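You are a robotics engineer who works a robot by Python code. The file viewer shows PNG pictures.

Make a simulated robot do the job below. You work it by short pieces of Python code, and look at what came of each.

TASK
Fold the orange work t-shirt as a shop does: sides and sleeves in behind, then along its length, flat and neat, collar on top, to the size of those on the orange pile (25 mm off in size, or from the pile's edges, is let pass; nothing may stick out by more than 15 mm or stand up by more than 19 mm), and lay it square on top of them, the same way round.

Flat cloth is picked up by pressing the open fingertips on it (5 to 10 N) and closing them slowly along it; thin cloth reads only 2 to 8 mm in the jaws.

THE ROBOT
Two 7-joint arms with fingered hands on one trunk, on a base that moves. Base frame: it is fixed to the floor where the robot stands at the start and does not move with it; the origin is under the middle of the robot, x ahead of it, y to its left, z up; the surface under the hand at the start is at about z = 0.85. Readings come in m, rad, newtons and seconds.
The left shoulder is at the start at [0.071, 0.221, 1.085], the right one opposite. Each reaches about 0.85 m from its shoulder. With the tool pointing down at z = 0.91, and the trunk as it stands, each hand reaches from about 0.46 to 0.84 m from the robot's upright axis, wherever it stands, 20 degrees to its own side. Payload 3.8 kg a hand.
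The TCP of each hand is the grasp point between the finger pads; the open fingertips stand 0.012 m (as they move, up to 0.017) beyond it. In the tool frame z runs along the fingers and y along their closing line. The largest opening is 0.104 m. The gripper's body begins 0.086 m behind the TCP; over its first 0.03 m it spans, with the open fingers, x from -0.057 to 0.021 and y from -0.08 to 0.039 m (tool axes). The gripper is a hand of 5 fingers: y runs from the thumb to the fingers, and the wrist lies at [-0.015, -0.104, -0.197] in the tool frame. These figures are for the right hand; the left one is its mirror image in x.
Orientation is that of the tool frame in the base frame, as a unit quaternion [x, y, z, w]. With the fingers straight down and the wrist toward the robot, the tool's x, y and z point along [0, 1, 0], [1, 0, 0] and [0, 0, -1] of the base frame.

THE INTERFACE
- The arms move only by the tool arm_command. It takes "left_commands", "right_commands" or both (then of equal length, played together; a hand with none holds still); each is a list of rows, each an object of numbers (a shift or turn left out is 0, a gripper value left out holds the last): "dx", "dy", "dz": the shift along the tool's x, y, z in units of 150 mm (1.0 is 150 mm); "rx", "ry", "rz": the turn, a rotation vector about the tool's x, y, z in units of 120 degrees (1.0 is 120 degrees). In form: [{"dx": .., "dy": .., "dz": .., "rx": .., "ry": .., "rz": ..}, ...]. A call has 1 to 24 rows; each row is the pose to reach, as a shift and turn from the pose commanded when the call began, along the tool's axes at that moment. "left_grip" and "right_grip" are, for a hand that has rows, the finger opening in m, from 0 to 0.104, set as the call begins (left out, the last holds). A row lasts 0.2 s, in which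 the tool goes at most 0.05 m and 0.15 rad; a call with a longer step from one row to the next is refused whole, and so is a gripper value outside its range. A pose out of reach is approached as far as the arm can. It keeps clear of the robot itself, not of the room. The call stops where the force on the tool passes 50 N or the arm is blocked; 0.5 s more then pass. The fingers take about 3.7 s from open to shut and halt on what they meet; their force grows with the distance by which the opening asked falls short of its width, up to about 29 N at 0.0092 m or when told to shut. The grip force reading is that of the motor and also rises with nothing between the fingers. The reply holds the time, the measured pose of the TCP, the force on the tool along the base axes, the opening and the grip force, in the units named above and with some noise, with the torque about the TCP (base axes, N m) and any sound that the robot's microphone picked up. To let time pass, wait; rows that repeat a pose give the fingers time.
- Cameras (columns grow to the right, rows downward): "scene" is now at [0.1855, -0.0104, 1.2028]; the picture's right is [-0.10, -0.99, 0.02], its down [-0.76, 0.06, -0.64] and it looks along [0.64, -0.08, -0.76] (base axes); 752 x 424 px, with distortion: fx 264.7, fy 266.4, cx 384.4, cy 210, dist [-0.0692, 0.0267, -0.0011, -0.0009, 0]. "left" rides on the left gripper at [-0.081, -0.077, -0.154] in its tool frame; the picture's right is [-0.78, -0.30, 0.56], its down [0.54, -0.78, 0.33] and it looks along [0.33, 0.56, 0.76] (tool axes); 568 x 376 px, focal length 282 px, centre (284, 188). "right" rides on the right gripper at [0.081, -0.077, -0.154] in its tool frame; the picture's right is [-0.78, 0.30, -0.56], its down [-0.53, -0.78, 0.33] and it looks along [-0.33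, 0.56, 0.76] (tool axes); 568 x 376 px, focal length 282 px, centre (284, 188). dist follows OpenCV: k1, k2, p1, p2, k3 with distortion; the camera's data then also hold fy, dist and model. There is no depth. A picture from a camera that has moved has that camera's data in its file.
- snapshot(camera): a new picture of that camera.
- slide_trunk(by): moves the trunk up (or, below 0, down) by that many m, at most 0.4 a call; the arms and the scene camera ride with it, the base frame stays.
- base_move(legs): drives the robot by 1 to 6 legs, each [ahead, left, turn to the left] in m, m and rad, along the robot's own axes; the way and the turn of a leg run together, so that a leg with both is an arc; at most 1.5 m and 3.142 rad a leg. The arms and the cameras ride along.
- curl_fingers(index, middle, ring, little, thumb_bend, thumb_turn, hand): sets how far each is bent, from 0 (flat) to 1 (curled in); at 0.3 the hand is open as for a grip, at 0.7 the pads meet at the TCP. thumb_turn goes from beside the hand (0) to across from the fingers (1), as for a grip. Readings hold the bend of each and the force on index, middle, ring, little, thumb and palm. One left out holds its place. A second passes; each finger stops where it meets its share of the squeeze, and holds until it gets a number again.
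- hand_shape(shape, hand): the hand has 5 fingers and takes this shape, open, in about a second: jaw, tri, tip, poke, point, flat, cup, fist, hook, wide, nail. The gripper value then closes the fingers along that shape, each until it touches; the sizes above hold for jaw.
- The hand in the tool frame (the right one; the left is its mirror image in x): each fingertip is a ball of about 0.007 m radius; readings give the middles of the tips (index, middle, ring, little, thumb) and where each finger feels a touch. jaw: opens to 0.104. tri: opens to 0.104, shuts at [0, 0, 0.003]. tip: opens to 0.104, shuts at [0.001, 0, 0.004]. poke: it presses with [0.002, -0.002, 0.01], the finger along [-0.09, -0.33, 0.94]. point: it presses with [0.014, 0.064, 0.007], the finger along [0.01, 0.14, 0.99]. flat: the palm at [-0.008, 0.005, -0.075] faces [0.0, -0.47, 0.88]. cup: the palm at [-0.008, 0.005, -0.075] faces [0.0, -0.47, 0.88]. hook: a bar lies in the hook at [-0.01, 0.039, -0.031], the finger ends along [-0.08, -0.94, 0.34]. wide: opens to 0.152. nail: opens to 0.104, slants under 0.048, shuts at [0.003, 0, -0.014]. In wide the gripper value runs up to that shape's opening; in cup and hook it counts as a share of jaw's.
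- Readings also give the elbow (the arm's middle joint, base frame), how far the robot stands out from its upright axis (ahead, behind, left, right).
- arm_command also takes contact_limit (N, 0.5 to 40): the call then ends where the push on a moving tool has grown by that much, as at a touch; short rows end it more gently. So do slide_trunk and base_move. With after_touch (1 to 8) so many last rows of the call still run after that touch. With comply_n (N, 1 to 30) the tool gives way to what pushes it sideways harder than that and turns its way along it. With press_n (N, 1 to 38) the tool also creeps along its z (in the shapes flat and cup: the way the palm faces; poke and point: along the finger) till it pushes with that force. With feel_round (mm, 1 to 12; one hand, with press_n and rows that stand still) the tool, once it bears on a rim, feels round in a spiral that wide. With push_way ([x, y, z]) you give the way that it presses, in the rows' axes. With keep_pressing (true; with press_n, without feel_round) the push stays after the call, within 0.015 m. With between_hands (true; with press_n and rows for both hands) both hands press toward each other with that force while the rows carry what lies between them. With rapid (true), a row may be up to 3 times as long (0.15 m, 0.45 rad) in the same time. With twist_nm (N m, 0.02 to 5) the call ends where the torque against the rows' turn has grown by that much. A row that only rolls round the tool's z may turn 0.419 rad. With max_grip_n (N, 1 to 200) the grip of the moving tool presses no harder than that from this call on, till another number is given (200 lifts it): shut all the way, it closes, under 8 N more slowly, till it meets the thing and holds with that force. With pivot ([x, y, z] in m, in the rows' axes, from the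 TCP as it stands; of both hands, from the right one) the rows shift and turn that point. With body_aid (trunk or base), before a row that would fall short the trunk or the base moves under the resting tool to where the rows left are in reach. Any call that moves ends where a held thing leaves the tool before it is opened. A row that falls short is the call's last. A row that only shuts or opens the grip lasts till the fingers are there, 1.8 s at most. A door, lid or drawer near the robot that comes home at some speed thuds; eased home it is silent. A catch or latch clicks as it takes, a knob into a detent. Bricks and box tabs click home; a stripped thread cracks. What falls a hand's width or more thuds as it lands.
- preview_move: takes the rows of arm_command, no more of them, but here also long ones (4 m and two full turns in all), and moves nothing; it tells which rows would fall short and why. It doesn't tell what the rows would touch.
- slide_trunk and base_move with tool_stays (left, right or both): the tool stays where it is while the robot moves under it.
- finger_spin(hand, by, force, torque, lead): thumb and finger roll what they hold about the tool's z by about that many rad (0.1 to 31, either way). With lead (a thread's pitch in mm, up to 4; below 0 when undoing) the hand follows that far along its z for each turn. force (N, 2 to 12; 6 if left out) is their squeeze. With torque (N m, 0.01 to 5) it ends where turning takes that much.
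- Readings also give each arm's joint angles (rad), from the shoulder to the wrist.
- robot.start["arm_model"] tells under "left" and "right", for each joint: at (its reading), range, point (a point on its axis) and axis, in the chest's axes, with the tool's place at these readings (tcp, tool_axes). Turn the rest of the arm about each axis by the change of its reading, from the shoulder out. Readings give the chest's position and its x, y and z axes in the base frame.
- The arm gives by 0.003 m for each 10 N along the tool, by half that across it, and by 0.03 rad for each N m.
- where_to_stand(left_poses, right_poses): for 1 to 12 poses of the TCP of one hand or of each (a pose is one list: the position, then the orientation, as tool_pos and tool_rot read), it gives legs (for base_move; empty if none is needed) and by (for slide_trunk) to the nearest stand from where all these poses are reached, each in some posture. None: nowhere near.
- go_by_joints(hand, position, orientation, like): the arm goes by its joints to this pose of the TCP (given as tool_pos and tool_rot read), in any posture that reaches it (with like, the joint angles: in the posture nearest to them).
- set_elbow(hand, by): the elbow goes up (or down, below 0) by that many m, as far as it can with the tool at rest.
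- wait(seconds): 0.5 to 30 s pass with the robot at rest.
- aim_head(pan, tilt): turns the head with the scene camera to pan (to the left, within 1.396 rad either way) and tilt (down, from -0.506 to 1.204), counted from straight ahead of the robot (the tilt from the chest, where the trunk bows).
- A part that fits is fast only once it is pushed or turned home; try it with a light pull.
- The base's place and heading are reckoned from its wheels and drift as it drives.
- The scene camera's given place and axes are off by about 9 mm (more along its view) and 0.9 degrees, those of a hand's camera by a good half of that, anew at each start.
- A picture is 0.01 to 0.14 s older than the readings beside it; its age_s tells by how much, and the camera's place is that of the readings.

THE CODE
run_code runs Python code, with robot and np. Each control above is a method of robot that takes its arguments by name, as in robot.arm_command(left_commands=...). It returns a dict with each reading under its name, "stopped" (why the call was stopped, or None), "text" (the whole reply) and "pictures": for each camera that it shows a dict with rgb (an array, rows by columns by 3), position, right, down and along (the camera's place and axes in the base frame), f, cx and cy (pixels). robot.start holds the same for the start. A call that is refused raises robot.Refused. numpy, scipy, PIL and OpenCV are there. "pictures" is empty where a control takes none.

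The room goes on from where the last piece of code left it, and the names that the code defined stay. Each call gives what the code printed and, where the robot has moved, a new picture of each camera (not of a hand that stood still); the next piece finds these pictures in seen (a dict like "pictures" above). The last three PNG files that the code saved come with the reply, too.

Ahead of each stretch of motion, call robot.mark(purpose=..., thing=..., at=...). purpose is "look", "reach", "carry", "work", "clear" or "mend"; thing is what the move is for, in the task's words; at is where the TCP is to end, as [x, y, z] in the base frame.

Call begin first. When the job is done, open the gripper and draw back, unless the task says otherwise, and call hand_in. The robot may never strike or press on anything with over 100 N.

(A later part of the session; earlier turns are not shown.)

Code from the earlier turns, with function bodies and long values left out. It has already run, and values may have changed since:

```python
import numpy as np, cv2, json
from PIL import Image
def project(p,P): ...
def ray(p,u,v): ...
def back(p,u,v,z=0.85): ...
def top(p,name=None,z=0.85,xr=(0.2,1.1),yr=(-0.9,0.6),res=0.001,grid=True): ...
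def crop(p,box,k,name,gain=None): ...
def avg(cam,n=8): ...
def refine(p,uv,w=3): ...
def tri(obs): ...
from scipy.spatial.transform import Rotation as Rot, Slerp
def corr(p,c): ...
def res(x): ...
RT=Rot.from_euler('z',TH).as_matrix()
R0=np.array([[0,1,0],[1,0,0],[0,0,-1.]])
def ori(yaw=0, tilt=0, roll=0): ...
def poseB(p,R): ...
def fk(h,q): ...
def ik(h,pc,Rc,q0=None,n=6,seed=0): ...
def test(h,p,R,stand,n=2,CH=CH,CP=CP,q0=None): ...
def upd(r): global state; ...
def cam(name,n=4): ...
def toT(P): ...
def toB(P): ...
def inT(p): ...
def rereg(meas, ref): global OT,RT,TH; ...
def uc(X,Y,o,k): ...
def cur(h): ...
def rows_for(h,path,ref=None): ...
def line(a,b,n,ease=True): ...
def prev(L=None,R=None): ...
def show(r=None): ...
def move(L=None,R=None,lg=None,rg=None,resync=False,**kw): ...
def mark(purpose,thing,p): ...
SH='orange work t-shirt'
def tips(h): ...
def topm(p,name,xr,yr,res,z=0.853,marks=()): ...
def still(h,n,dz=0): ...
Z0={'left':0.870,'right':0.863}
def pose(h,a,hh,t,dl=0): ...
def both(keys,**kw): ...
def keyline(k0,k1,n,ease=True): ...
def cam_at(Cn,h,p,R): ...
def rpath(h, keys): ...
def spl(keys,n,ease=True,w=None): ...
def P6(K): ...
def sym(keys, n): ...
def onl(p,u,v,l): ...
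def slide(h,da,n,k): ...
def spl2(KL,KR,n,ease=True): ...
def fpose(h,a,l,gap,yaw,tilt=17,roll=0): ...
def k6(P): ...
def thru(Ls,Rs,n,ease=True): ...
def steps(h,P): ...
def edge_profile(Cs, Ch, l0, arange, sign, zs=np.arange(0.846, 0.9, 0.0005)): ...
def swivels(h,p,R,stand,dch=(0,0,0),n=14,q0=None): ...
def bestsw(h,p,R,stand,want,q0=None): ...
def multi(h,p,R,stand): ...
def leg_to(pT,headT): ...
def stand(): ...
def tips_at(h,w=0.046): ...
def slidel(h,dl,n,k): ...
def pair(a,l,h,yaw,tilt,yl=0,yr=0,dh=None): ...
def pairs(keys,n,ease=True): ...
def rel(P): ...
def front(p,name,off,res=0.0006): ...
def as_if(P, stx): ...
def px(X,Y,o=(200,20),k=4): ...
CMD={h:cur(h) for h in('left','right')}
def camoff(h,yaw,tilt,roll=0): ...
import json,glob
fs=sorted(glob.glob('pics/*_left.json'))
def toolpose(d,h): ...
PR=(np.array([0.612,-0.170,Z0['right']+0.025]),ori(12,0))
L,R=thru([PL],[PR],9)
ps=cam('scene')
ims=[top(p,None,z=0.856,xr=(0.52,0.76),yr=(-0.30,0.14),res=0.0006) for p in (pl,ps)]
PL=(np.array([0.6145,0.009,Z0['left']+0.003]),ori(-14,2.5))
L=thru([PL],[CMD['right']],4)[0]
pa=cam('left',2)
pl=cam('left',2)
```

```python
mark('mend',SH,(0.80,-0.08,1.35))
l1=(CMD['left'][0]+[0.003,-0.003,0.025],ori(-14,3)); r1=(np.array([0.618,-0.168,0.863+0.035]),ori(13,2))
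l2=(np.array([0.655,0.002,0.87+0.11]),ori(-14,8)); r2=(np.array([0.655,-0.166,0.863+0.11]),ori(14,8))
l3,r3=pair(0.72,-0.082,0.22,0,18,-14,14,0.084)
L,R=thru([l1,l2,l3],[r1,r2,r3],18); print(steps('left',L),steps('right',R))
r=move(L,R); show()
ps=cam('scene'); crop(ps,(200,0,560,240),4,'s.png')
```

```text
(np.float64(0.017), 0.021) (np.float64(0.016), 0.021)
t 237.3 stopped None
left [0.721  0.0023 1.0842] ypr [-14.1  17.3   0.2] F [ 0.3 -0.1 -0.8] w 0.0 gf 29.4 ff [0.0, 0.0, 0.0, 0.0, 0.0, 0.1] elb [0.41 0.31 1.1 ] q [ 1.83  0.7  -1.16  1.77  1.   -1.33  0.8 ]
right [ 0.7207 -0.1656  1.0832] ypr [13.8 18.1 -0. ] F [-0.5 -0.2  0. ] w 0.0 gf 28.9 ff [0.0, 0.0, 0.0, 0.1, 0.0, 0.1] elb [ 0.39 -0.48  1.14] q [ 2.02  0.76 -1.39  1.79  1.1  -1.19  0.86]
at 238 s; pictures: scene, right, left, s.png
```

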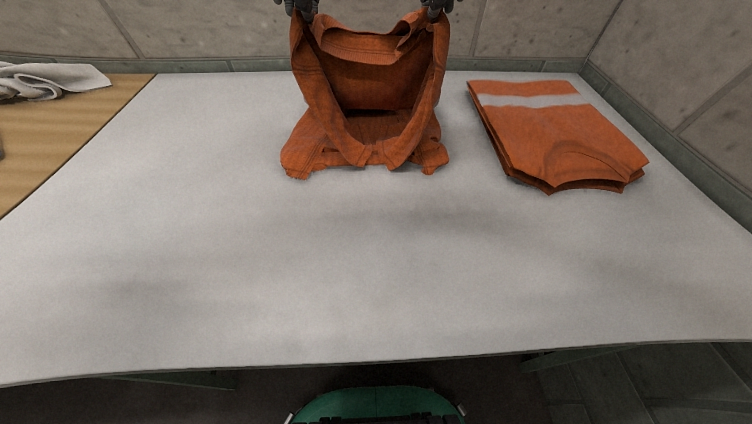

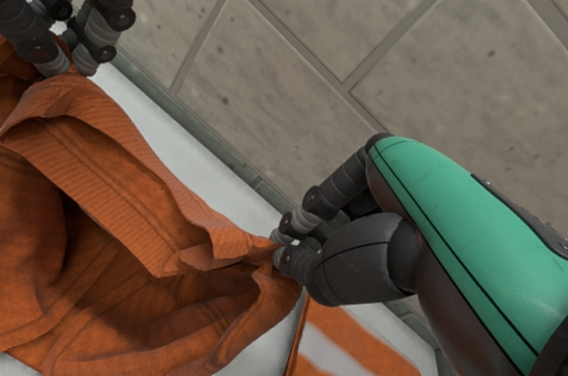

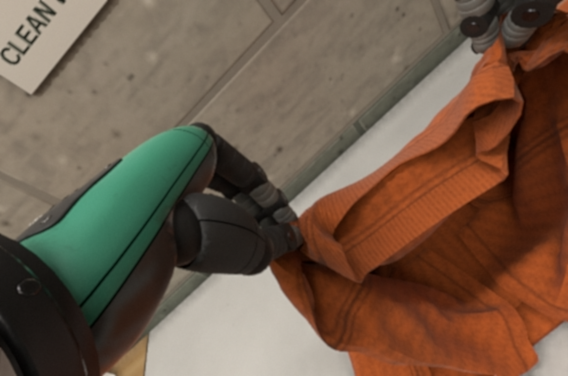

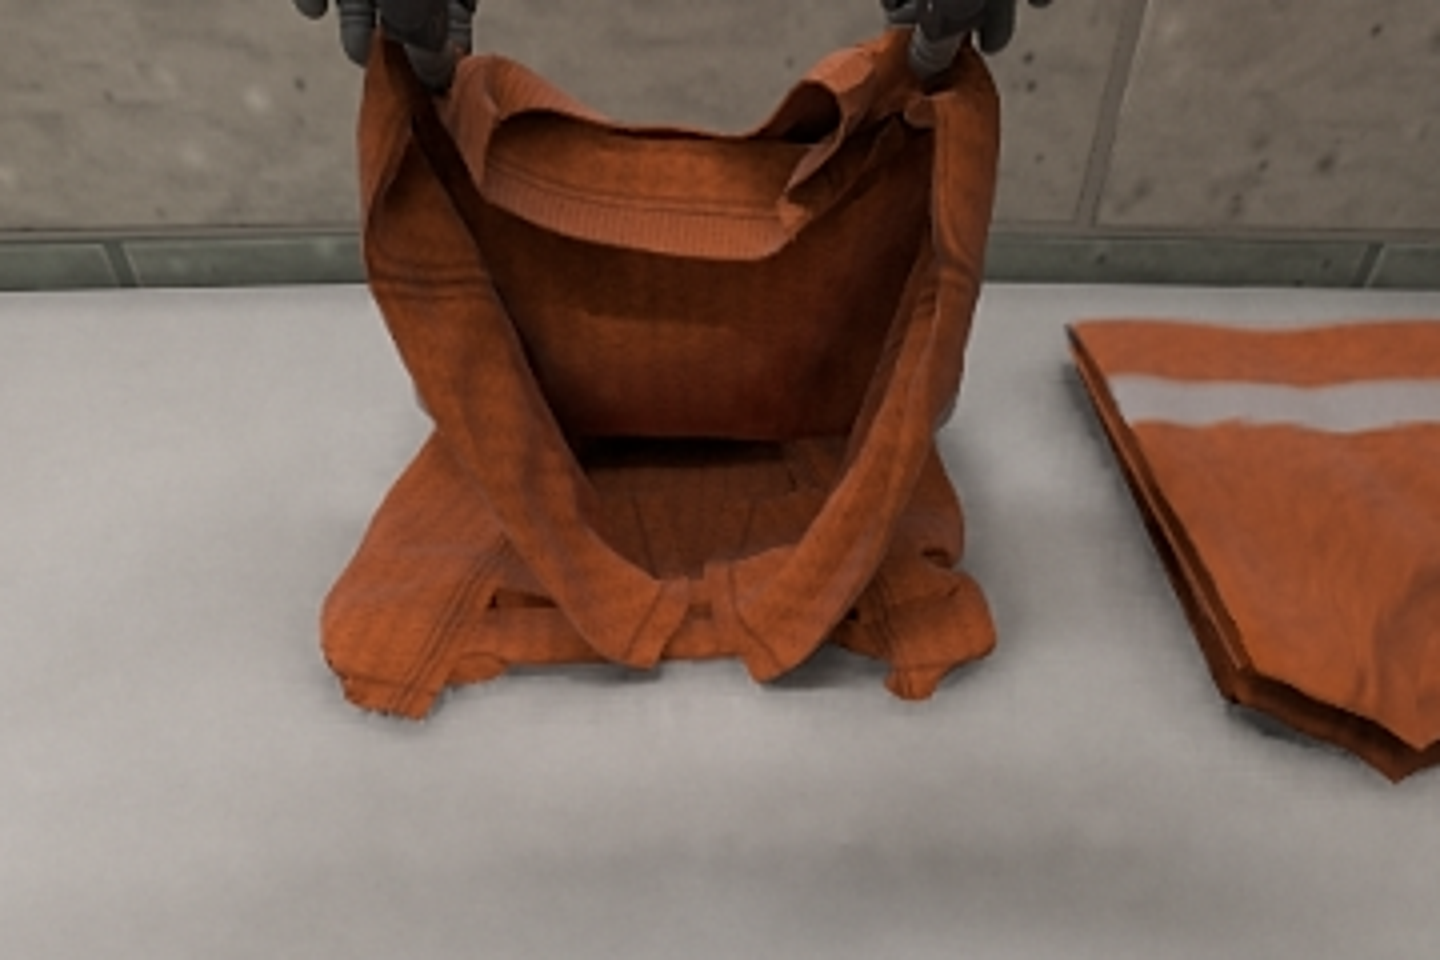

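```python
o0=(200,0)
for k,(X,Y,z) in {'Ledge':(322,640,.875),'Redge':(997,635,.875),'heel':(600,662,.855),'Lseam':(440,700,.87),'Lseam2':(510,545,.865),'Rseam':(885,650,.875),'Rseam2':(858,560,.865),'roll':(680,462,.856),'Lroll':(430,440,.875),'Rroll':(940,440,.875)}.items(): print(k,back(ps,*px(X,Y,o0),z).round(3))
K=[(0.72,-0.082,0.22,0,18,-14,14,0.084),(0.765,-0.08,0.34,0,27,-13,13,0.085),(0.78,-0.078,0.485,0,36,-12,12,0.086)]
L,R=pairs(K,15); print(steps('left',L),steps('right',R)); t=prev(L,R); print(t[:30])
if t.startswith('every'):
    r=move(L,R); show()
    ps=cam('scene'); crop(ps,(200,0,560,240),4,'s.png')
```

```text
Ledge [0.645 0.078 0.875]
Redge [ 0.64  -0.227  0.875]
heel [ 0.648 -0.045  0.855]
Lseam [0.611 0.022 0.87 ]
Lseam2 [0.724 0.001 0.865]
Rseam [ 0.631 -0.174  0.875]
Rseam2 [ 0.707 -0.173  0.865]
roll [ 0.808 -0.085  0.856]
Lroll [0.803 0.05  0.875]
Rroll [ 0.798 -0.229  0.875]
(np.float64(0.022), 0.026) (np.float64(0.022), 0.026)
every row is in reach
left fin
t 241.8 stopped None
left [0.779  0.0094 1.3544] ypr [-11.4  36.2  -0.2] F [ 0.  -0.1 -1.1] w 0.0 gf 29.4 ff [0.1, 0.1, 0.0, 0.0, 0.0, 0.0] elb [0.42 0.23 1.22] q [ 2.24  0.37 -1.05  1.1   1.   -1.25  0.5 ]
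right [ 0.7815 -0.1638  1.3483] ypr [11.6 35.8  0.2] F [-0.8 -0.1 -0.2] w 0.0 gf 29.5 ff [0.0, 0.0, 0.0, 0.1, 0.0, 0.1] elb [ 0.4  -0.39  1.23] q [ 2.33  0.41 -1.24  1.1   1.14 -1.16  0.54]
at 242 s; pictures: scene, right, left, s.png
```

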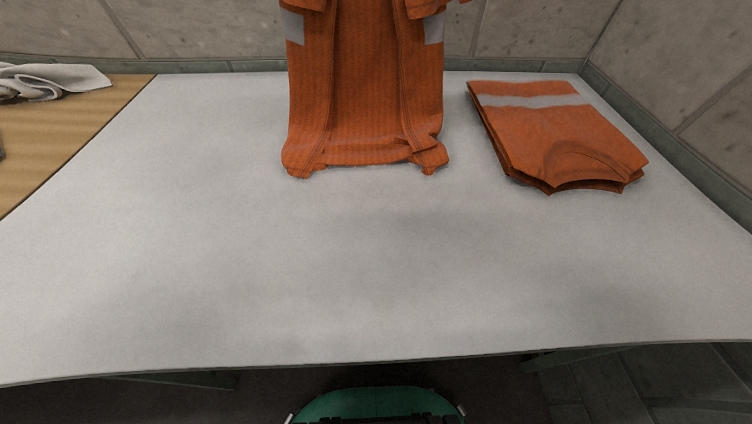

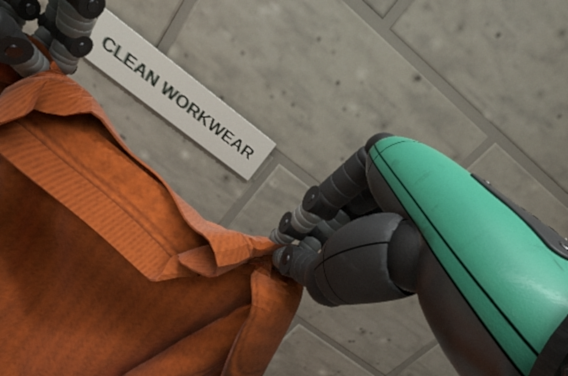

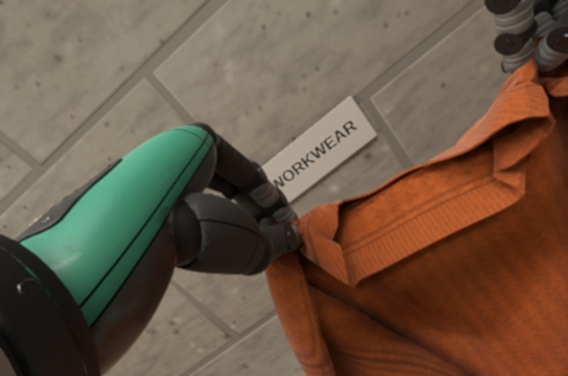

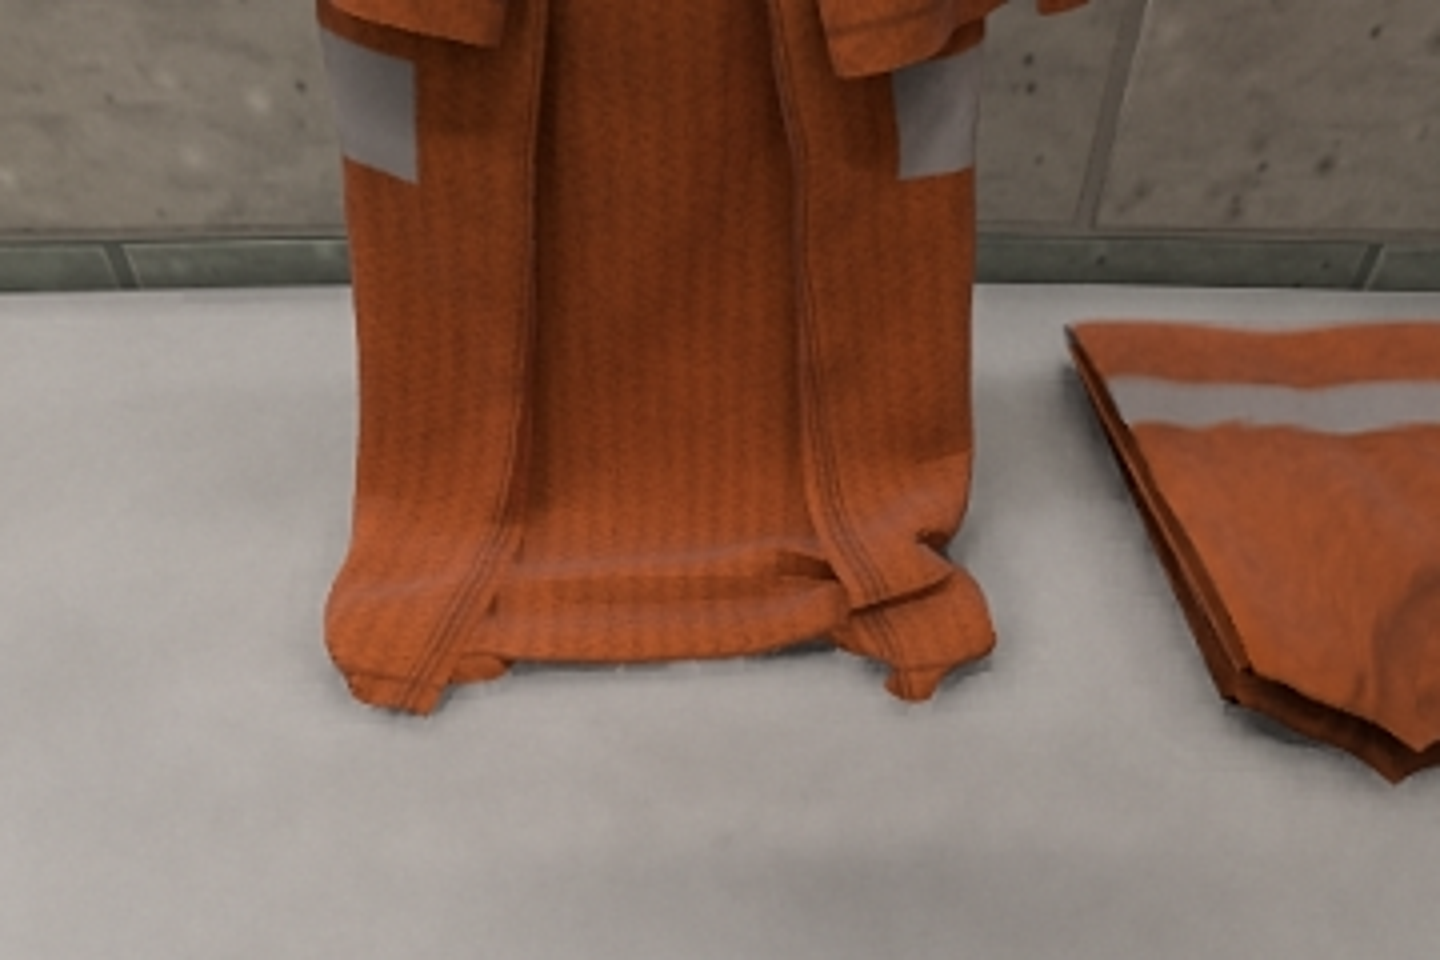

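```python
def onA(p,uv,a):
    d=ray(p,*uv); return p['position']+d*(a-p['position'][0])/d[0]
for k,(X,Y) in {'Ledge':(335,100),'Lstr':(415,120),'Lin':(541,100),'Rin':(790,100),'Rstr':(897,120),'Redge':(980,100),'Ledge2':(358,350),'Lin2':(533,350),'Rin2':(802,350),'Redge2':(972,350)}.items(): print(k,onA(ps,px(X,Y,o0),0.775).round(3),onA(ps,px(X,Y,o0),0.745).round(3))
C_peel=ps
mark('look',SH,(0.78,-0.08,1.35))
r=upd(robot.aim_head(pan=-0.02,tilt=0.2))
ps=cam('scene'); crop(ps,(230,20,540,400),3,'s.png',gain=1.3)
```

```text
Ledge [0.775 0.051 1.046] [0.745 0.043 1.056]
Lstr [0.775 0.02  1.039] [0.745 0.014 1.049]
Lin [ 0.775 -0.032  1.046] [ 0.745 -0.035  1.055]
Rin [ 0.775 -0.133  1.046] [ 0.745 -0.13   1.056]
Rstr [ 0.775 -0.179  1.04 ] [ 0.745 -0.173  1.049]
Redge [ 0.775 -0.213  1.048] [ 0.745 -0.205  1.057]
Ledge2 [0.775 0.067 0.942] [0.745 0.058 0.957]
Lin2 [ 0.775 -0.016  0.94 ] [ 0.745 -0.02   0.956]
Rin2 [ 0.775 -0.146  0.939] [ 0.745 -0.142  0.955]
Redge2 [ 0.775 -0.23   0.94 ] [ 0.745 -0.221  0.955]
at 244 s; pictures: scene, s.png
```

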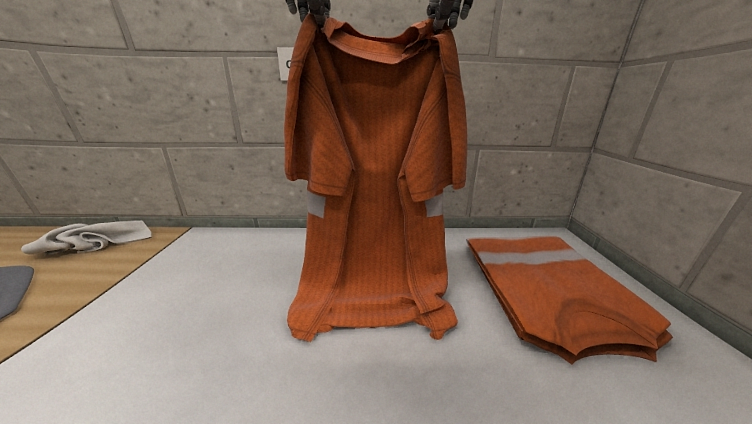

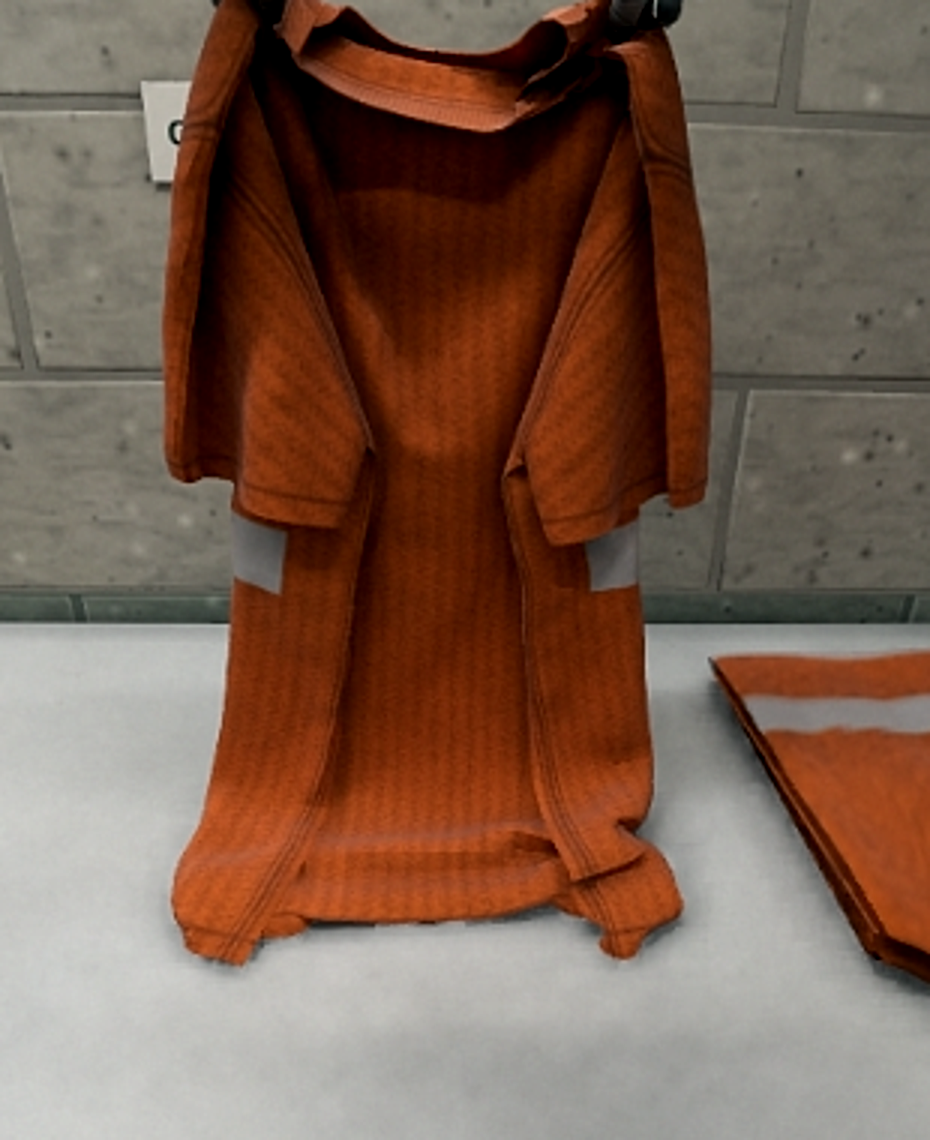

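```python
mark('mend',SH,(0.34,0.07,1.53))
K=[(0.78,-0.078,0.485,0,36,-12,12,0.086),(0.745,-0.077,0.59,0,44,-12,12,0.086),(0.67,-0.075,0.665,0,48,-12,12,0.086),(0.60,-0.074,0.675,0,48,-12,12,0.086)]
L,R=pairs(K,16); print(steps('left',L),steps('right',R)); t=prev(L,R); print(t[:300])
if t.startswith('every'):
    r=move(L,R); show()
    ps=cam('scene'); crop(ps,(200,0,560,424),3,'s.png',gain=1.3)
```

```text
(np.float64(0.025), 0.024) (np.float64(0.025), 0.024)
every row is in reach
left fingertips at the last pose, as now bent (base frame): [[0.571, -0.208, 1.55], [0.576, -0.196, 1.547], [0.58, -0.177, 1.544], [0.582, -0.161, 1.555], [0.564, -0.201, 1.54]]
right fingertips at the last pose, as now bent (base frame): [[0.511, -0.356, 1.537], [0.506, -0.374
t 247.4 stopped None
left [0.5986 0.0126 1.544 ] ypr [-11.9  48.2  -0.1] F [ 0.2 -0.2 -1. ] w 0.0 gf 28.9 ff [0.0, 0.0, 0.0, 0.0, 0.1, 0.1] elb [0.35 0.22 1.31] q [ 2.64  0.34 -0.94  1.07  1.04 -1.47  0.51]
right [ 0.6008 -0.1588  1.5385] ypr [11.9 47.9  0.1] F [-1.5  0.1 -0.1] w 0.0 gf 29.1 ff [0.0, 0.0, 0.0, 0.1, 0.0, 0.0] elb [ 0.33 -0.38  1.31] q [ 2.71  0.38 -1.11  1.07  1.19 -1.4   0.56]
at 249 s; pictures: scene, right, left, s.png
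```

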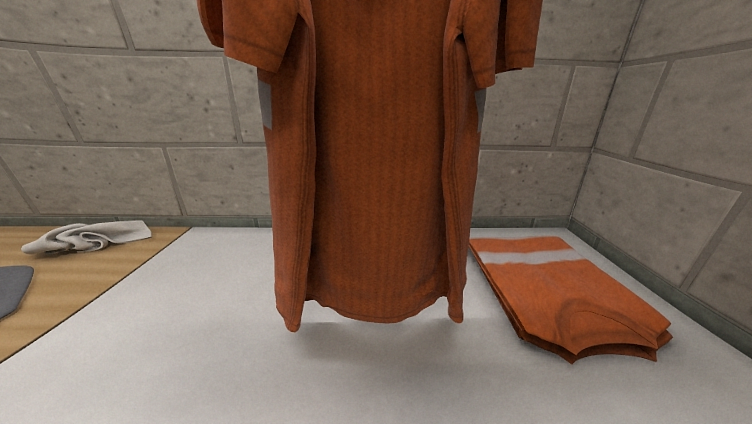

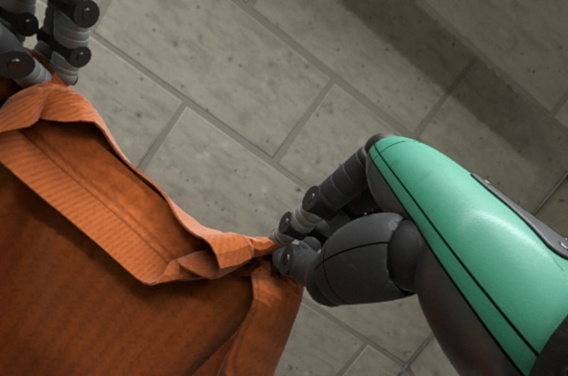

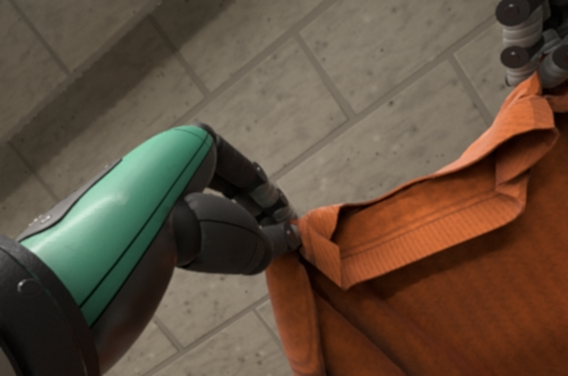

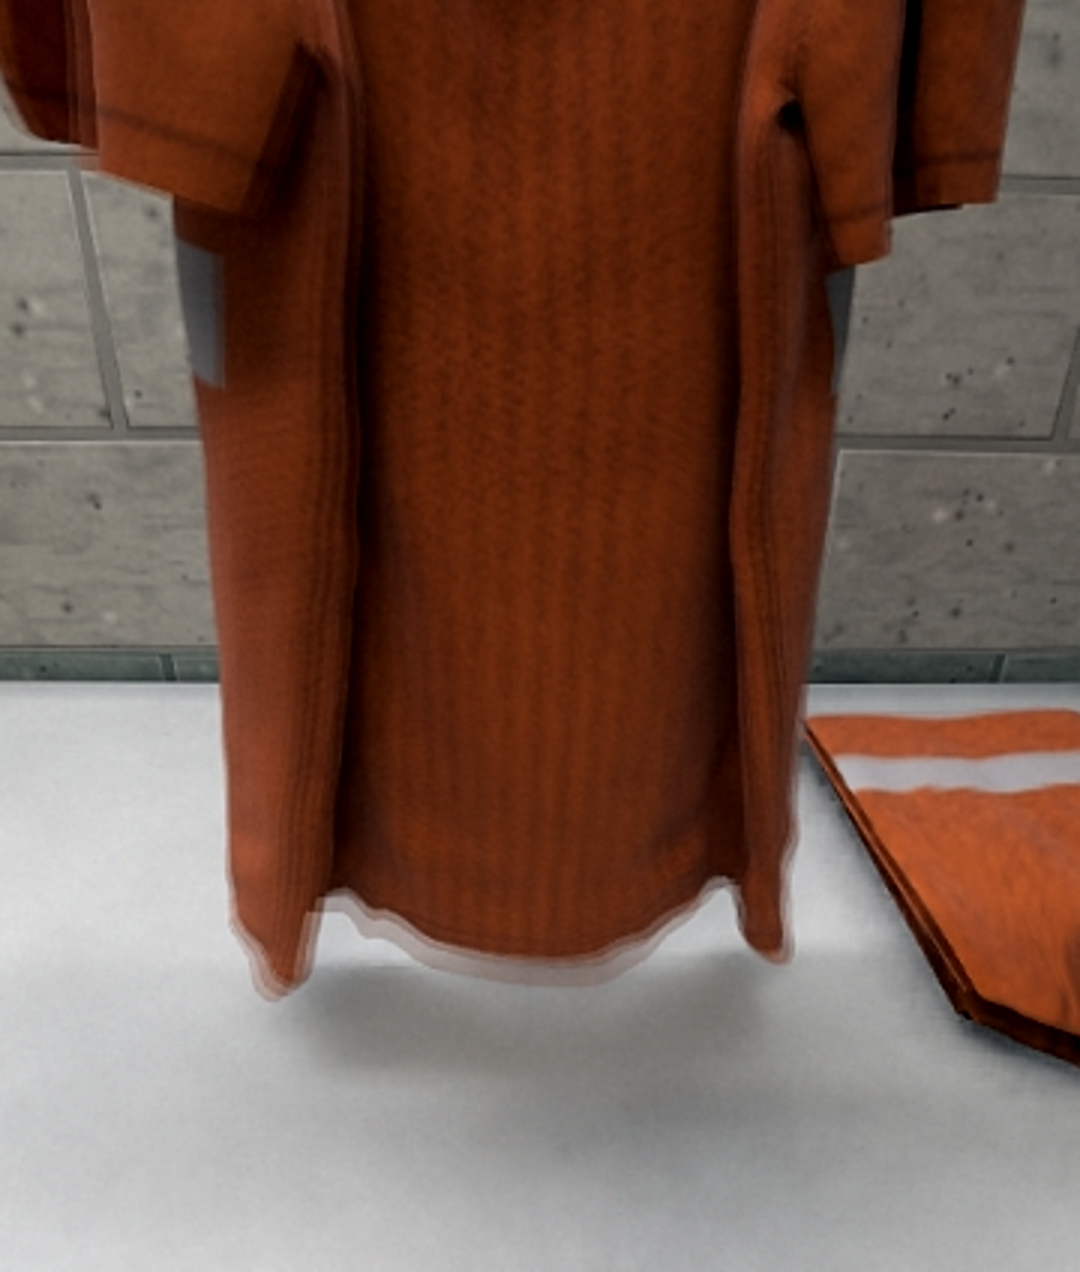

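```python
leg=leg_to((-0.17,0.075),0.0); print(leg)
r=upd(robot.base_move(legs=[leg])); print(r['stopped'],stand()); show()
CMD={h:cur(h) for h in('left','right')}
r=upd(robot.aim_head(pan=0.0,tilt=0.55))
ps=cam('scene',2)
Image.fromarray(cv2.resize(ps['rgb'],None,fx=2,fy=2,interpolation=cv2.INTER_CUBIC)).save('s.png')
```

```text
[-0.2651707656590204, 0.14826597353349952, 0.0038517502068352027]
None (-0.1638286305857124, 0.0723649429552022, 0.12308564648819523)
t 252.8 stopped None
left [0.3369 0.1642 1.544 ] ypr [-11.7  48.3  -0.1] F [-0.  -0.4 -0.9] w 0.0 gf 28.6 ff [0.1, 0.1, 0.1, 0.1, 0.1, 0.1] elb [0.08 0.37 1.31] q [ 2.64  0.34 -0.94  1.07  1.04 -1.47  0.51]
right [ 0.34   -0.0069  1.5382] ypr [12.  47.8  0.1] F [-1.4  0.  -0.1] w 0.0 gf 29.0 ff [0.1, 0.1, 0.1, 0.1, 0.0, 0.0] elb [ 0.07 -0.23  1.31] q [ 2.71  0.37 -1.11  1.07  1.19 -1.4   0.55]
at 255 s; pictures: scene, right, left, s.png
```

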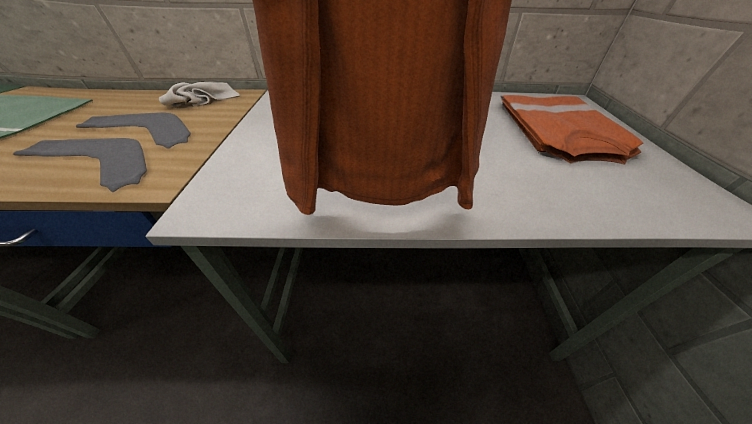

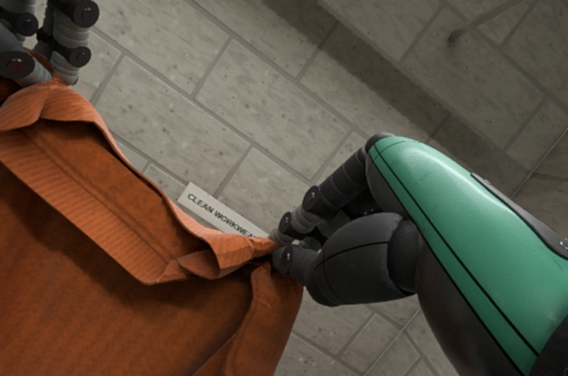

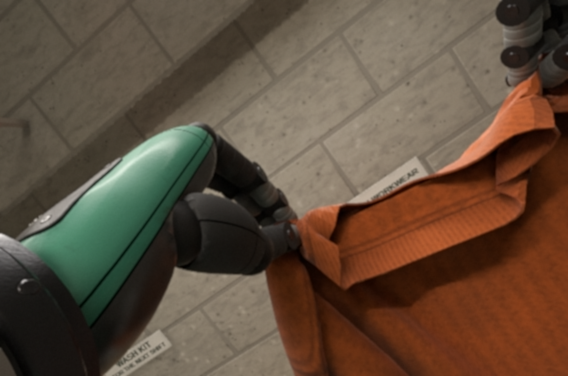

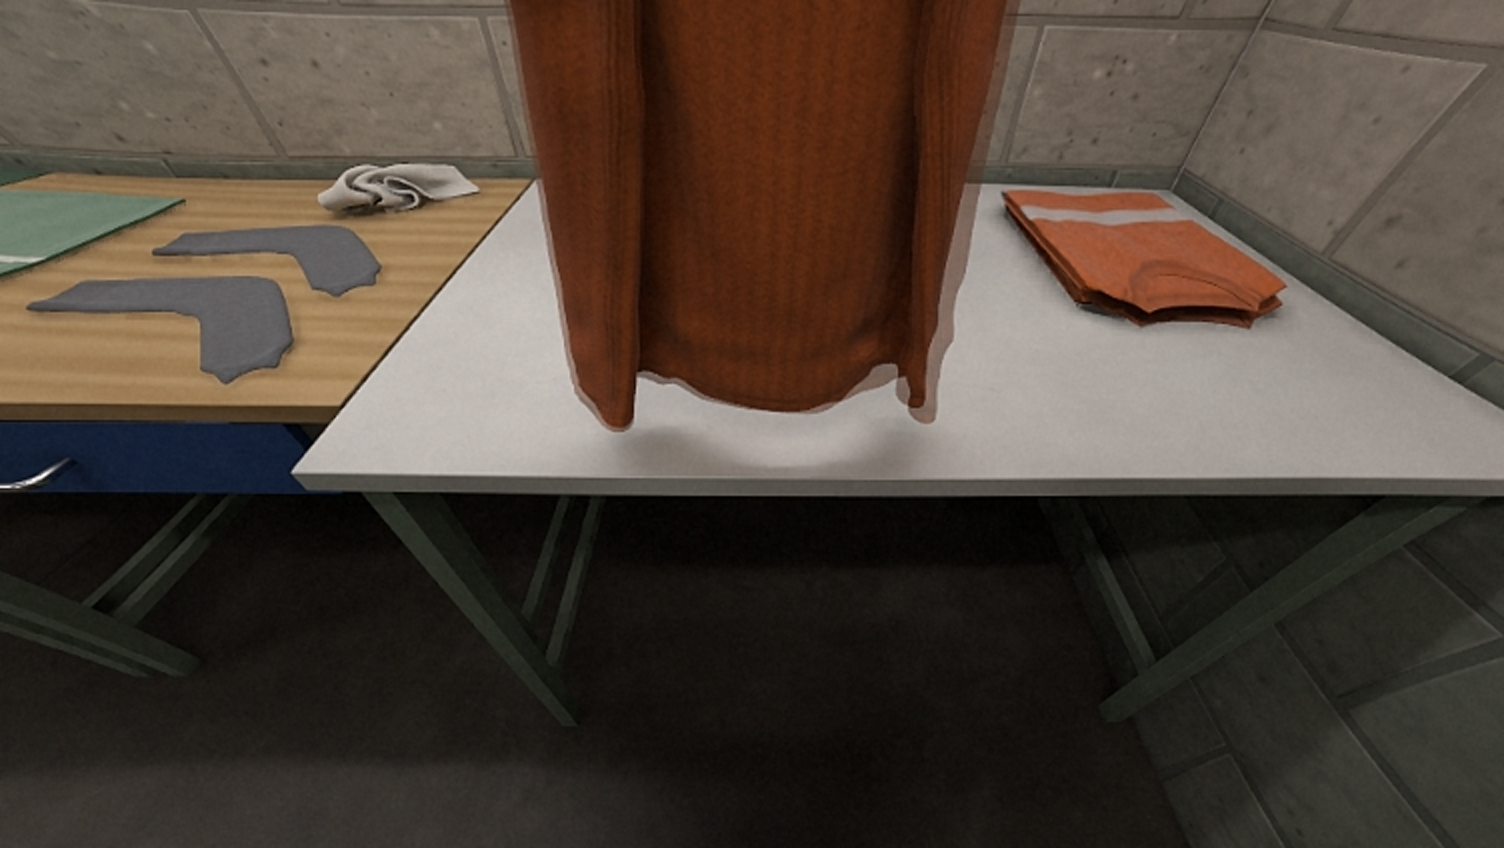

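```python
mark('mend',SH,(0.955,0.078,0.9))
K=[(0.338,0.0785,0.675,0,48,-12,12,0.086),(0.285,0.078,0.655,0,46,-12,12,0.087),(0.268,0.078,0.60,0,42,-12,12,0.088),(0.295,0.078,0.555,0,38,-12,12,0.089),(0.40,0.078,0.495,0,36,-12,12,0.09),(0.52,0.078,0.42,0,34,-12,12,0.09),(0.63,0.078,0.35,0,34,-12,12,0.09)]
L,R=pairs(K,24); print(steps('left',L),steps('right',R)); t=prev(L,R); print(t[:300])
if t.startswith('every'):
    r=move(L,R); show()
    ps=cam('scene'); crop(ps,(160,0,600,320),3,'s.png',gain=1.2)
```

```text
(np.float64(0.03), 0.038) (np.float64(0.03), 0.038)
every row is in reach
left fingertips at the last pose, as now bent (base frame): [[0.656, -0.074, 1.223], [0.661, -0.062, 1.221], [0.665, -0.043, 1.22], [0.669, -0.028, 1.232], [0.647, -0.066, 1.216]]
right fingertips at the last pose, as now bent (base frame): [[0.59, -0.228, 1.211], [0.585, -0.24
t 261.2 stopped None
left [0.6285 0.1686 1.2201] ypr [-11.9  34.   -0. ] F [-0.3 -0.2 -1. ] w 0.0 gf 28.7 ff [0.0, 0.0, 0.0, 0.0, 0.0, 0.0] elb [0.19 0.36 1.16] q [ 2.01  0.29 -1.1   0.87  0.94 -0.95  0.39]
right [ 0.6293 -0.0113  1.2135] ypr [11.8 34.2  0.2] F [-1.3 -0.3 -0.3] w 0.0 gf 28.9 ff [0.1, 0.0, 0.1, 0.0, 0.0, 0.1] elb [ 0.18 -0.21  1.17] q [ 2.07  0.31 -1.28  0.89  1.06 -0.88  0.47]
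at 262 s; pictures: scene, right, left, s.png
```

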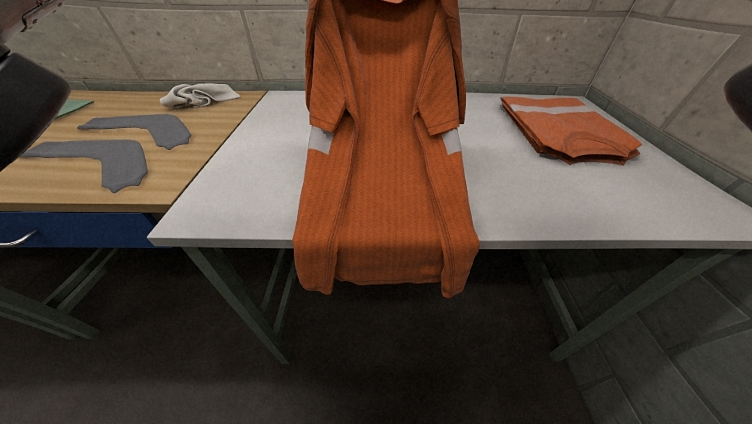

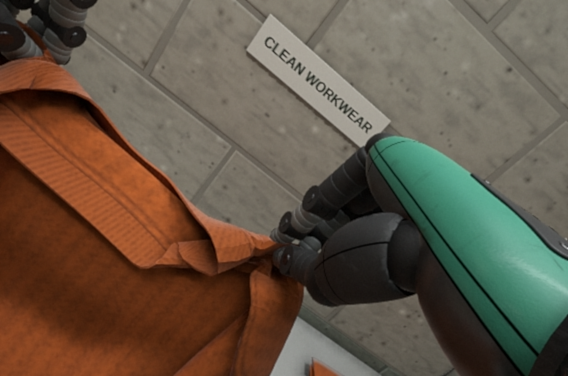

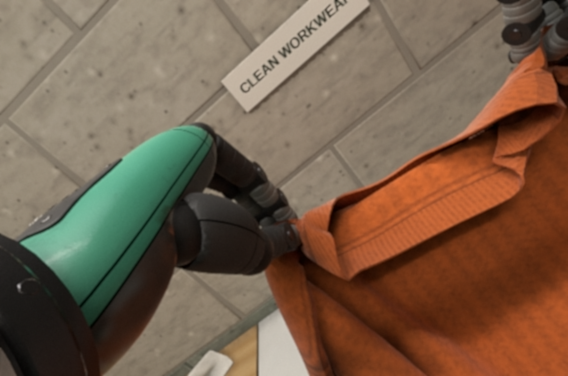

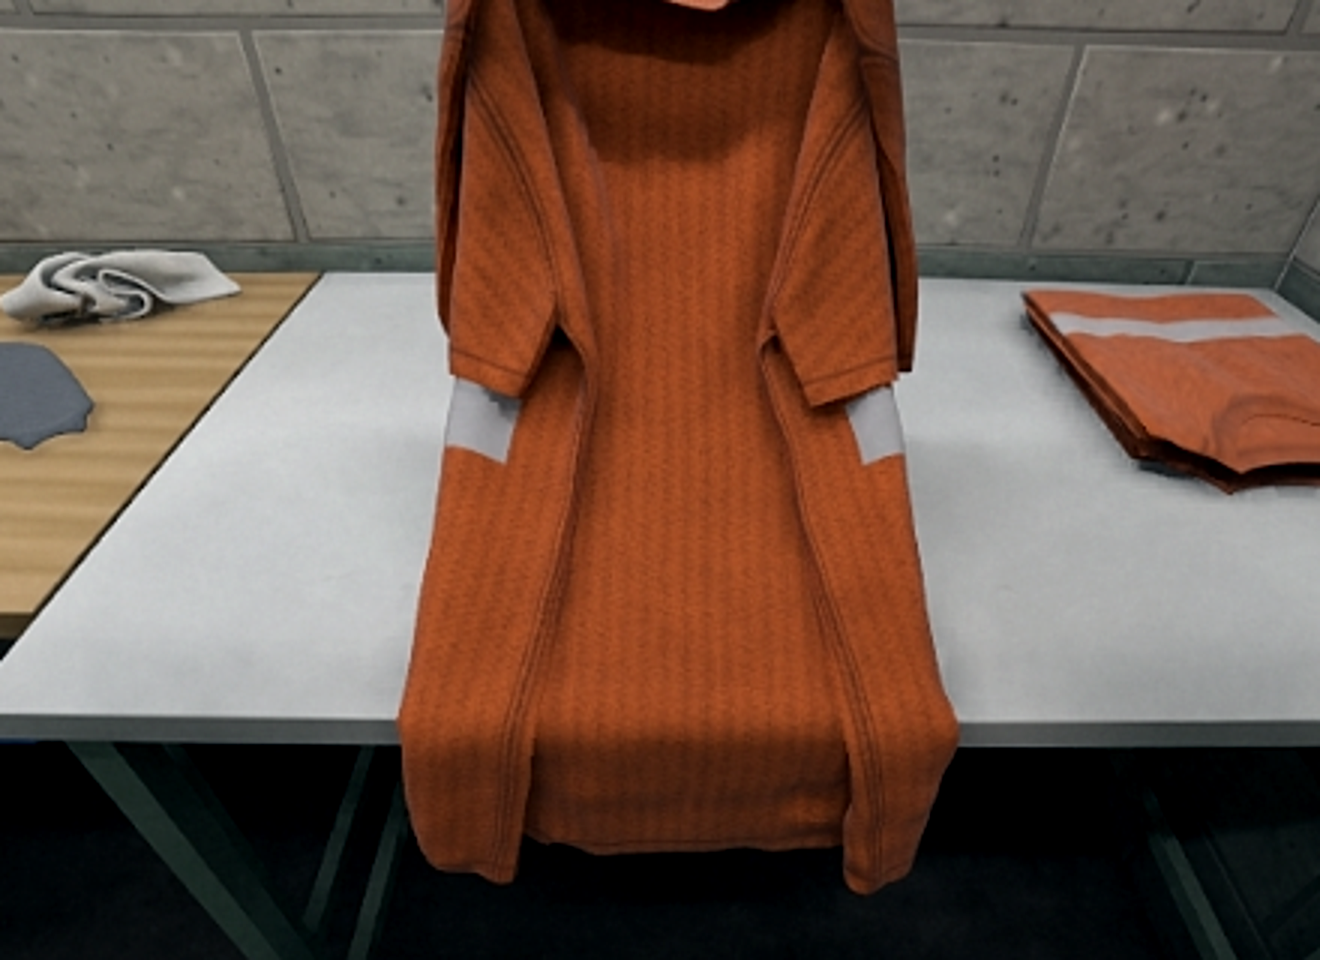

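```python
leg=leg_to((0.11,0.076),0.0); print(leg)
r=upd(robot.base_move(legs=[leg],tool_stays='both')); print(r['stopped'],stand()); show()
CMD={h:cur(h) for h in('left','right')}
ps=cam('scene',2)
e=ps['rgb']
K=[(0.63,0.078,0.35,0,34,-12,12,0.09),(0.75,0.078,0.255,0,30,-12,12,0.09),(0.87,0.078,0.135,0,26,-12,12,0.091),(0.935,0.078,0.045,0,22,-12,12,0.092)]
L,R=pairs(K,18); print(steps('left',L),steps('right',R)); t=prev(L,R); print(t[:300])
```

```text
[0.27370343384715506, 0.003398895492479493, -0.0021482497931648026]
None (0.1084534621931723, 0.07790226649196931, -0.2779848101033814)
t 268.2 stopped None
left [0.6265 0.1698 1.2199] ypr [-11.7  34.1  -0.2] F [-0.1 -0.1 -1.1] w 0.0 gf 29.7 ff [0.0, 0.0, 0.0, 0.0, 0.0, 0.1] elb [0.39 0.5  1.15] q [ 2.02  0.83 -1.    2.1   1.01 -1.49  0.98]
right [ 0.6268 -0.0094  1.2136] ypr [12.  33.9 -0.1] F [-1.2  0.3  0. ] w 0.0 gf 28.8 ff [0.0, 0.0, 0.0, 0.0, 0.0, 0.1] elb [ 0.36 -0.35  1.18] q [ 2.22  0.89 -1.23  2.11  1.09 -1.38  1.06]
(np.float64(0.03), 0.015) (np.float64(0.03), 0.015)
every row is in reach
left fingertips at the last pose, as now bent (base frame): [[0.944, -0.181, 0.915], [0.946, -0.169, 0.913], [0.951, -0.151, 0.914], [0.958, -0.137, 0.927], [0.933, -0.174, 0.911]]
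right fingertips at the last pose, as now bent (base frame): [[0.874, -0.34, 0.904], [0.869, -0.3
at 269 s; pictures: scene
```

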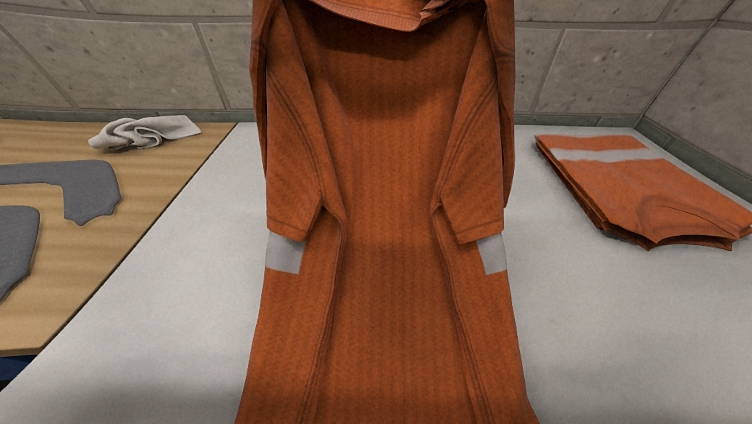

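```python
print('back',back(ps,236,123).round(3),back(ps,632,127).round(3))
r=move(L,R); show()
r=upd(robot.aim_head(pan=0.0,tilt=0.85))
ps=cam('scene'); Image.fromarray(cv2.resize(ps['rgb'],None,fx=2,fy=2,interpolation=cv2.INTER_CUBIC)).save('s.png')
top(ps,'t.png',z=0.857,xr=(0.25,1.08),yr=(-0.35,0.5),res=0.0009)
```

```text
back [1.034 0.513 0.85 ] [ 1.045 -0.708  0.85 ]
t 273.9 stopped None
left [0.9352 0.17   0.9142] ypr [-12.2  22.    0.3] F [-0.4 -0.6 -0.5] w 0.0 gf 28.4 ff [0.1, 0.0, 0.0, 0.0, 0.0, 0.1] elb [0.47 0.35 1.04] q [ 1.64  0.27 -1.28  0.79  0.89 -0.66  0.46]
right [ 0.9352 -0.0144  0.9081] ypr [12.2 22.   0.3] F [-0.6  0.2  0.4] w 0.0 gf 28.7 ff [0.0, 0.1, 0.0, 0.0, 0.1, 0.0] elb [ 0.47 -0.2   1.06] q [ 1.71  0.28 -1.48  0.78  1.03 -0.59  0.52]
at 275 s; pictures: scene, right, left, s.png, t.png
```

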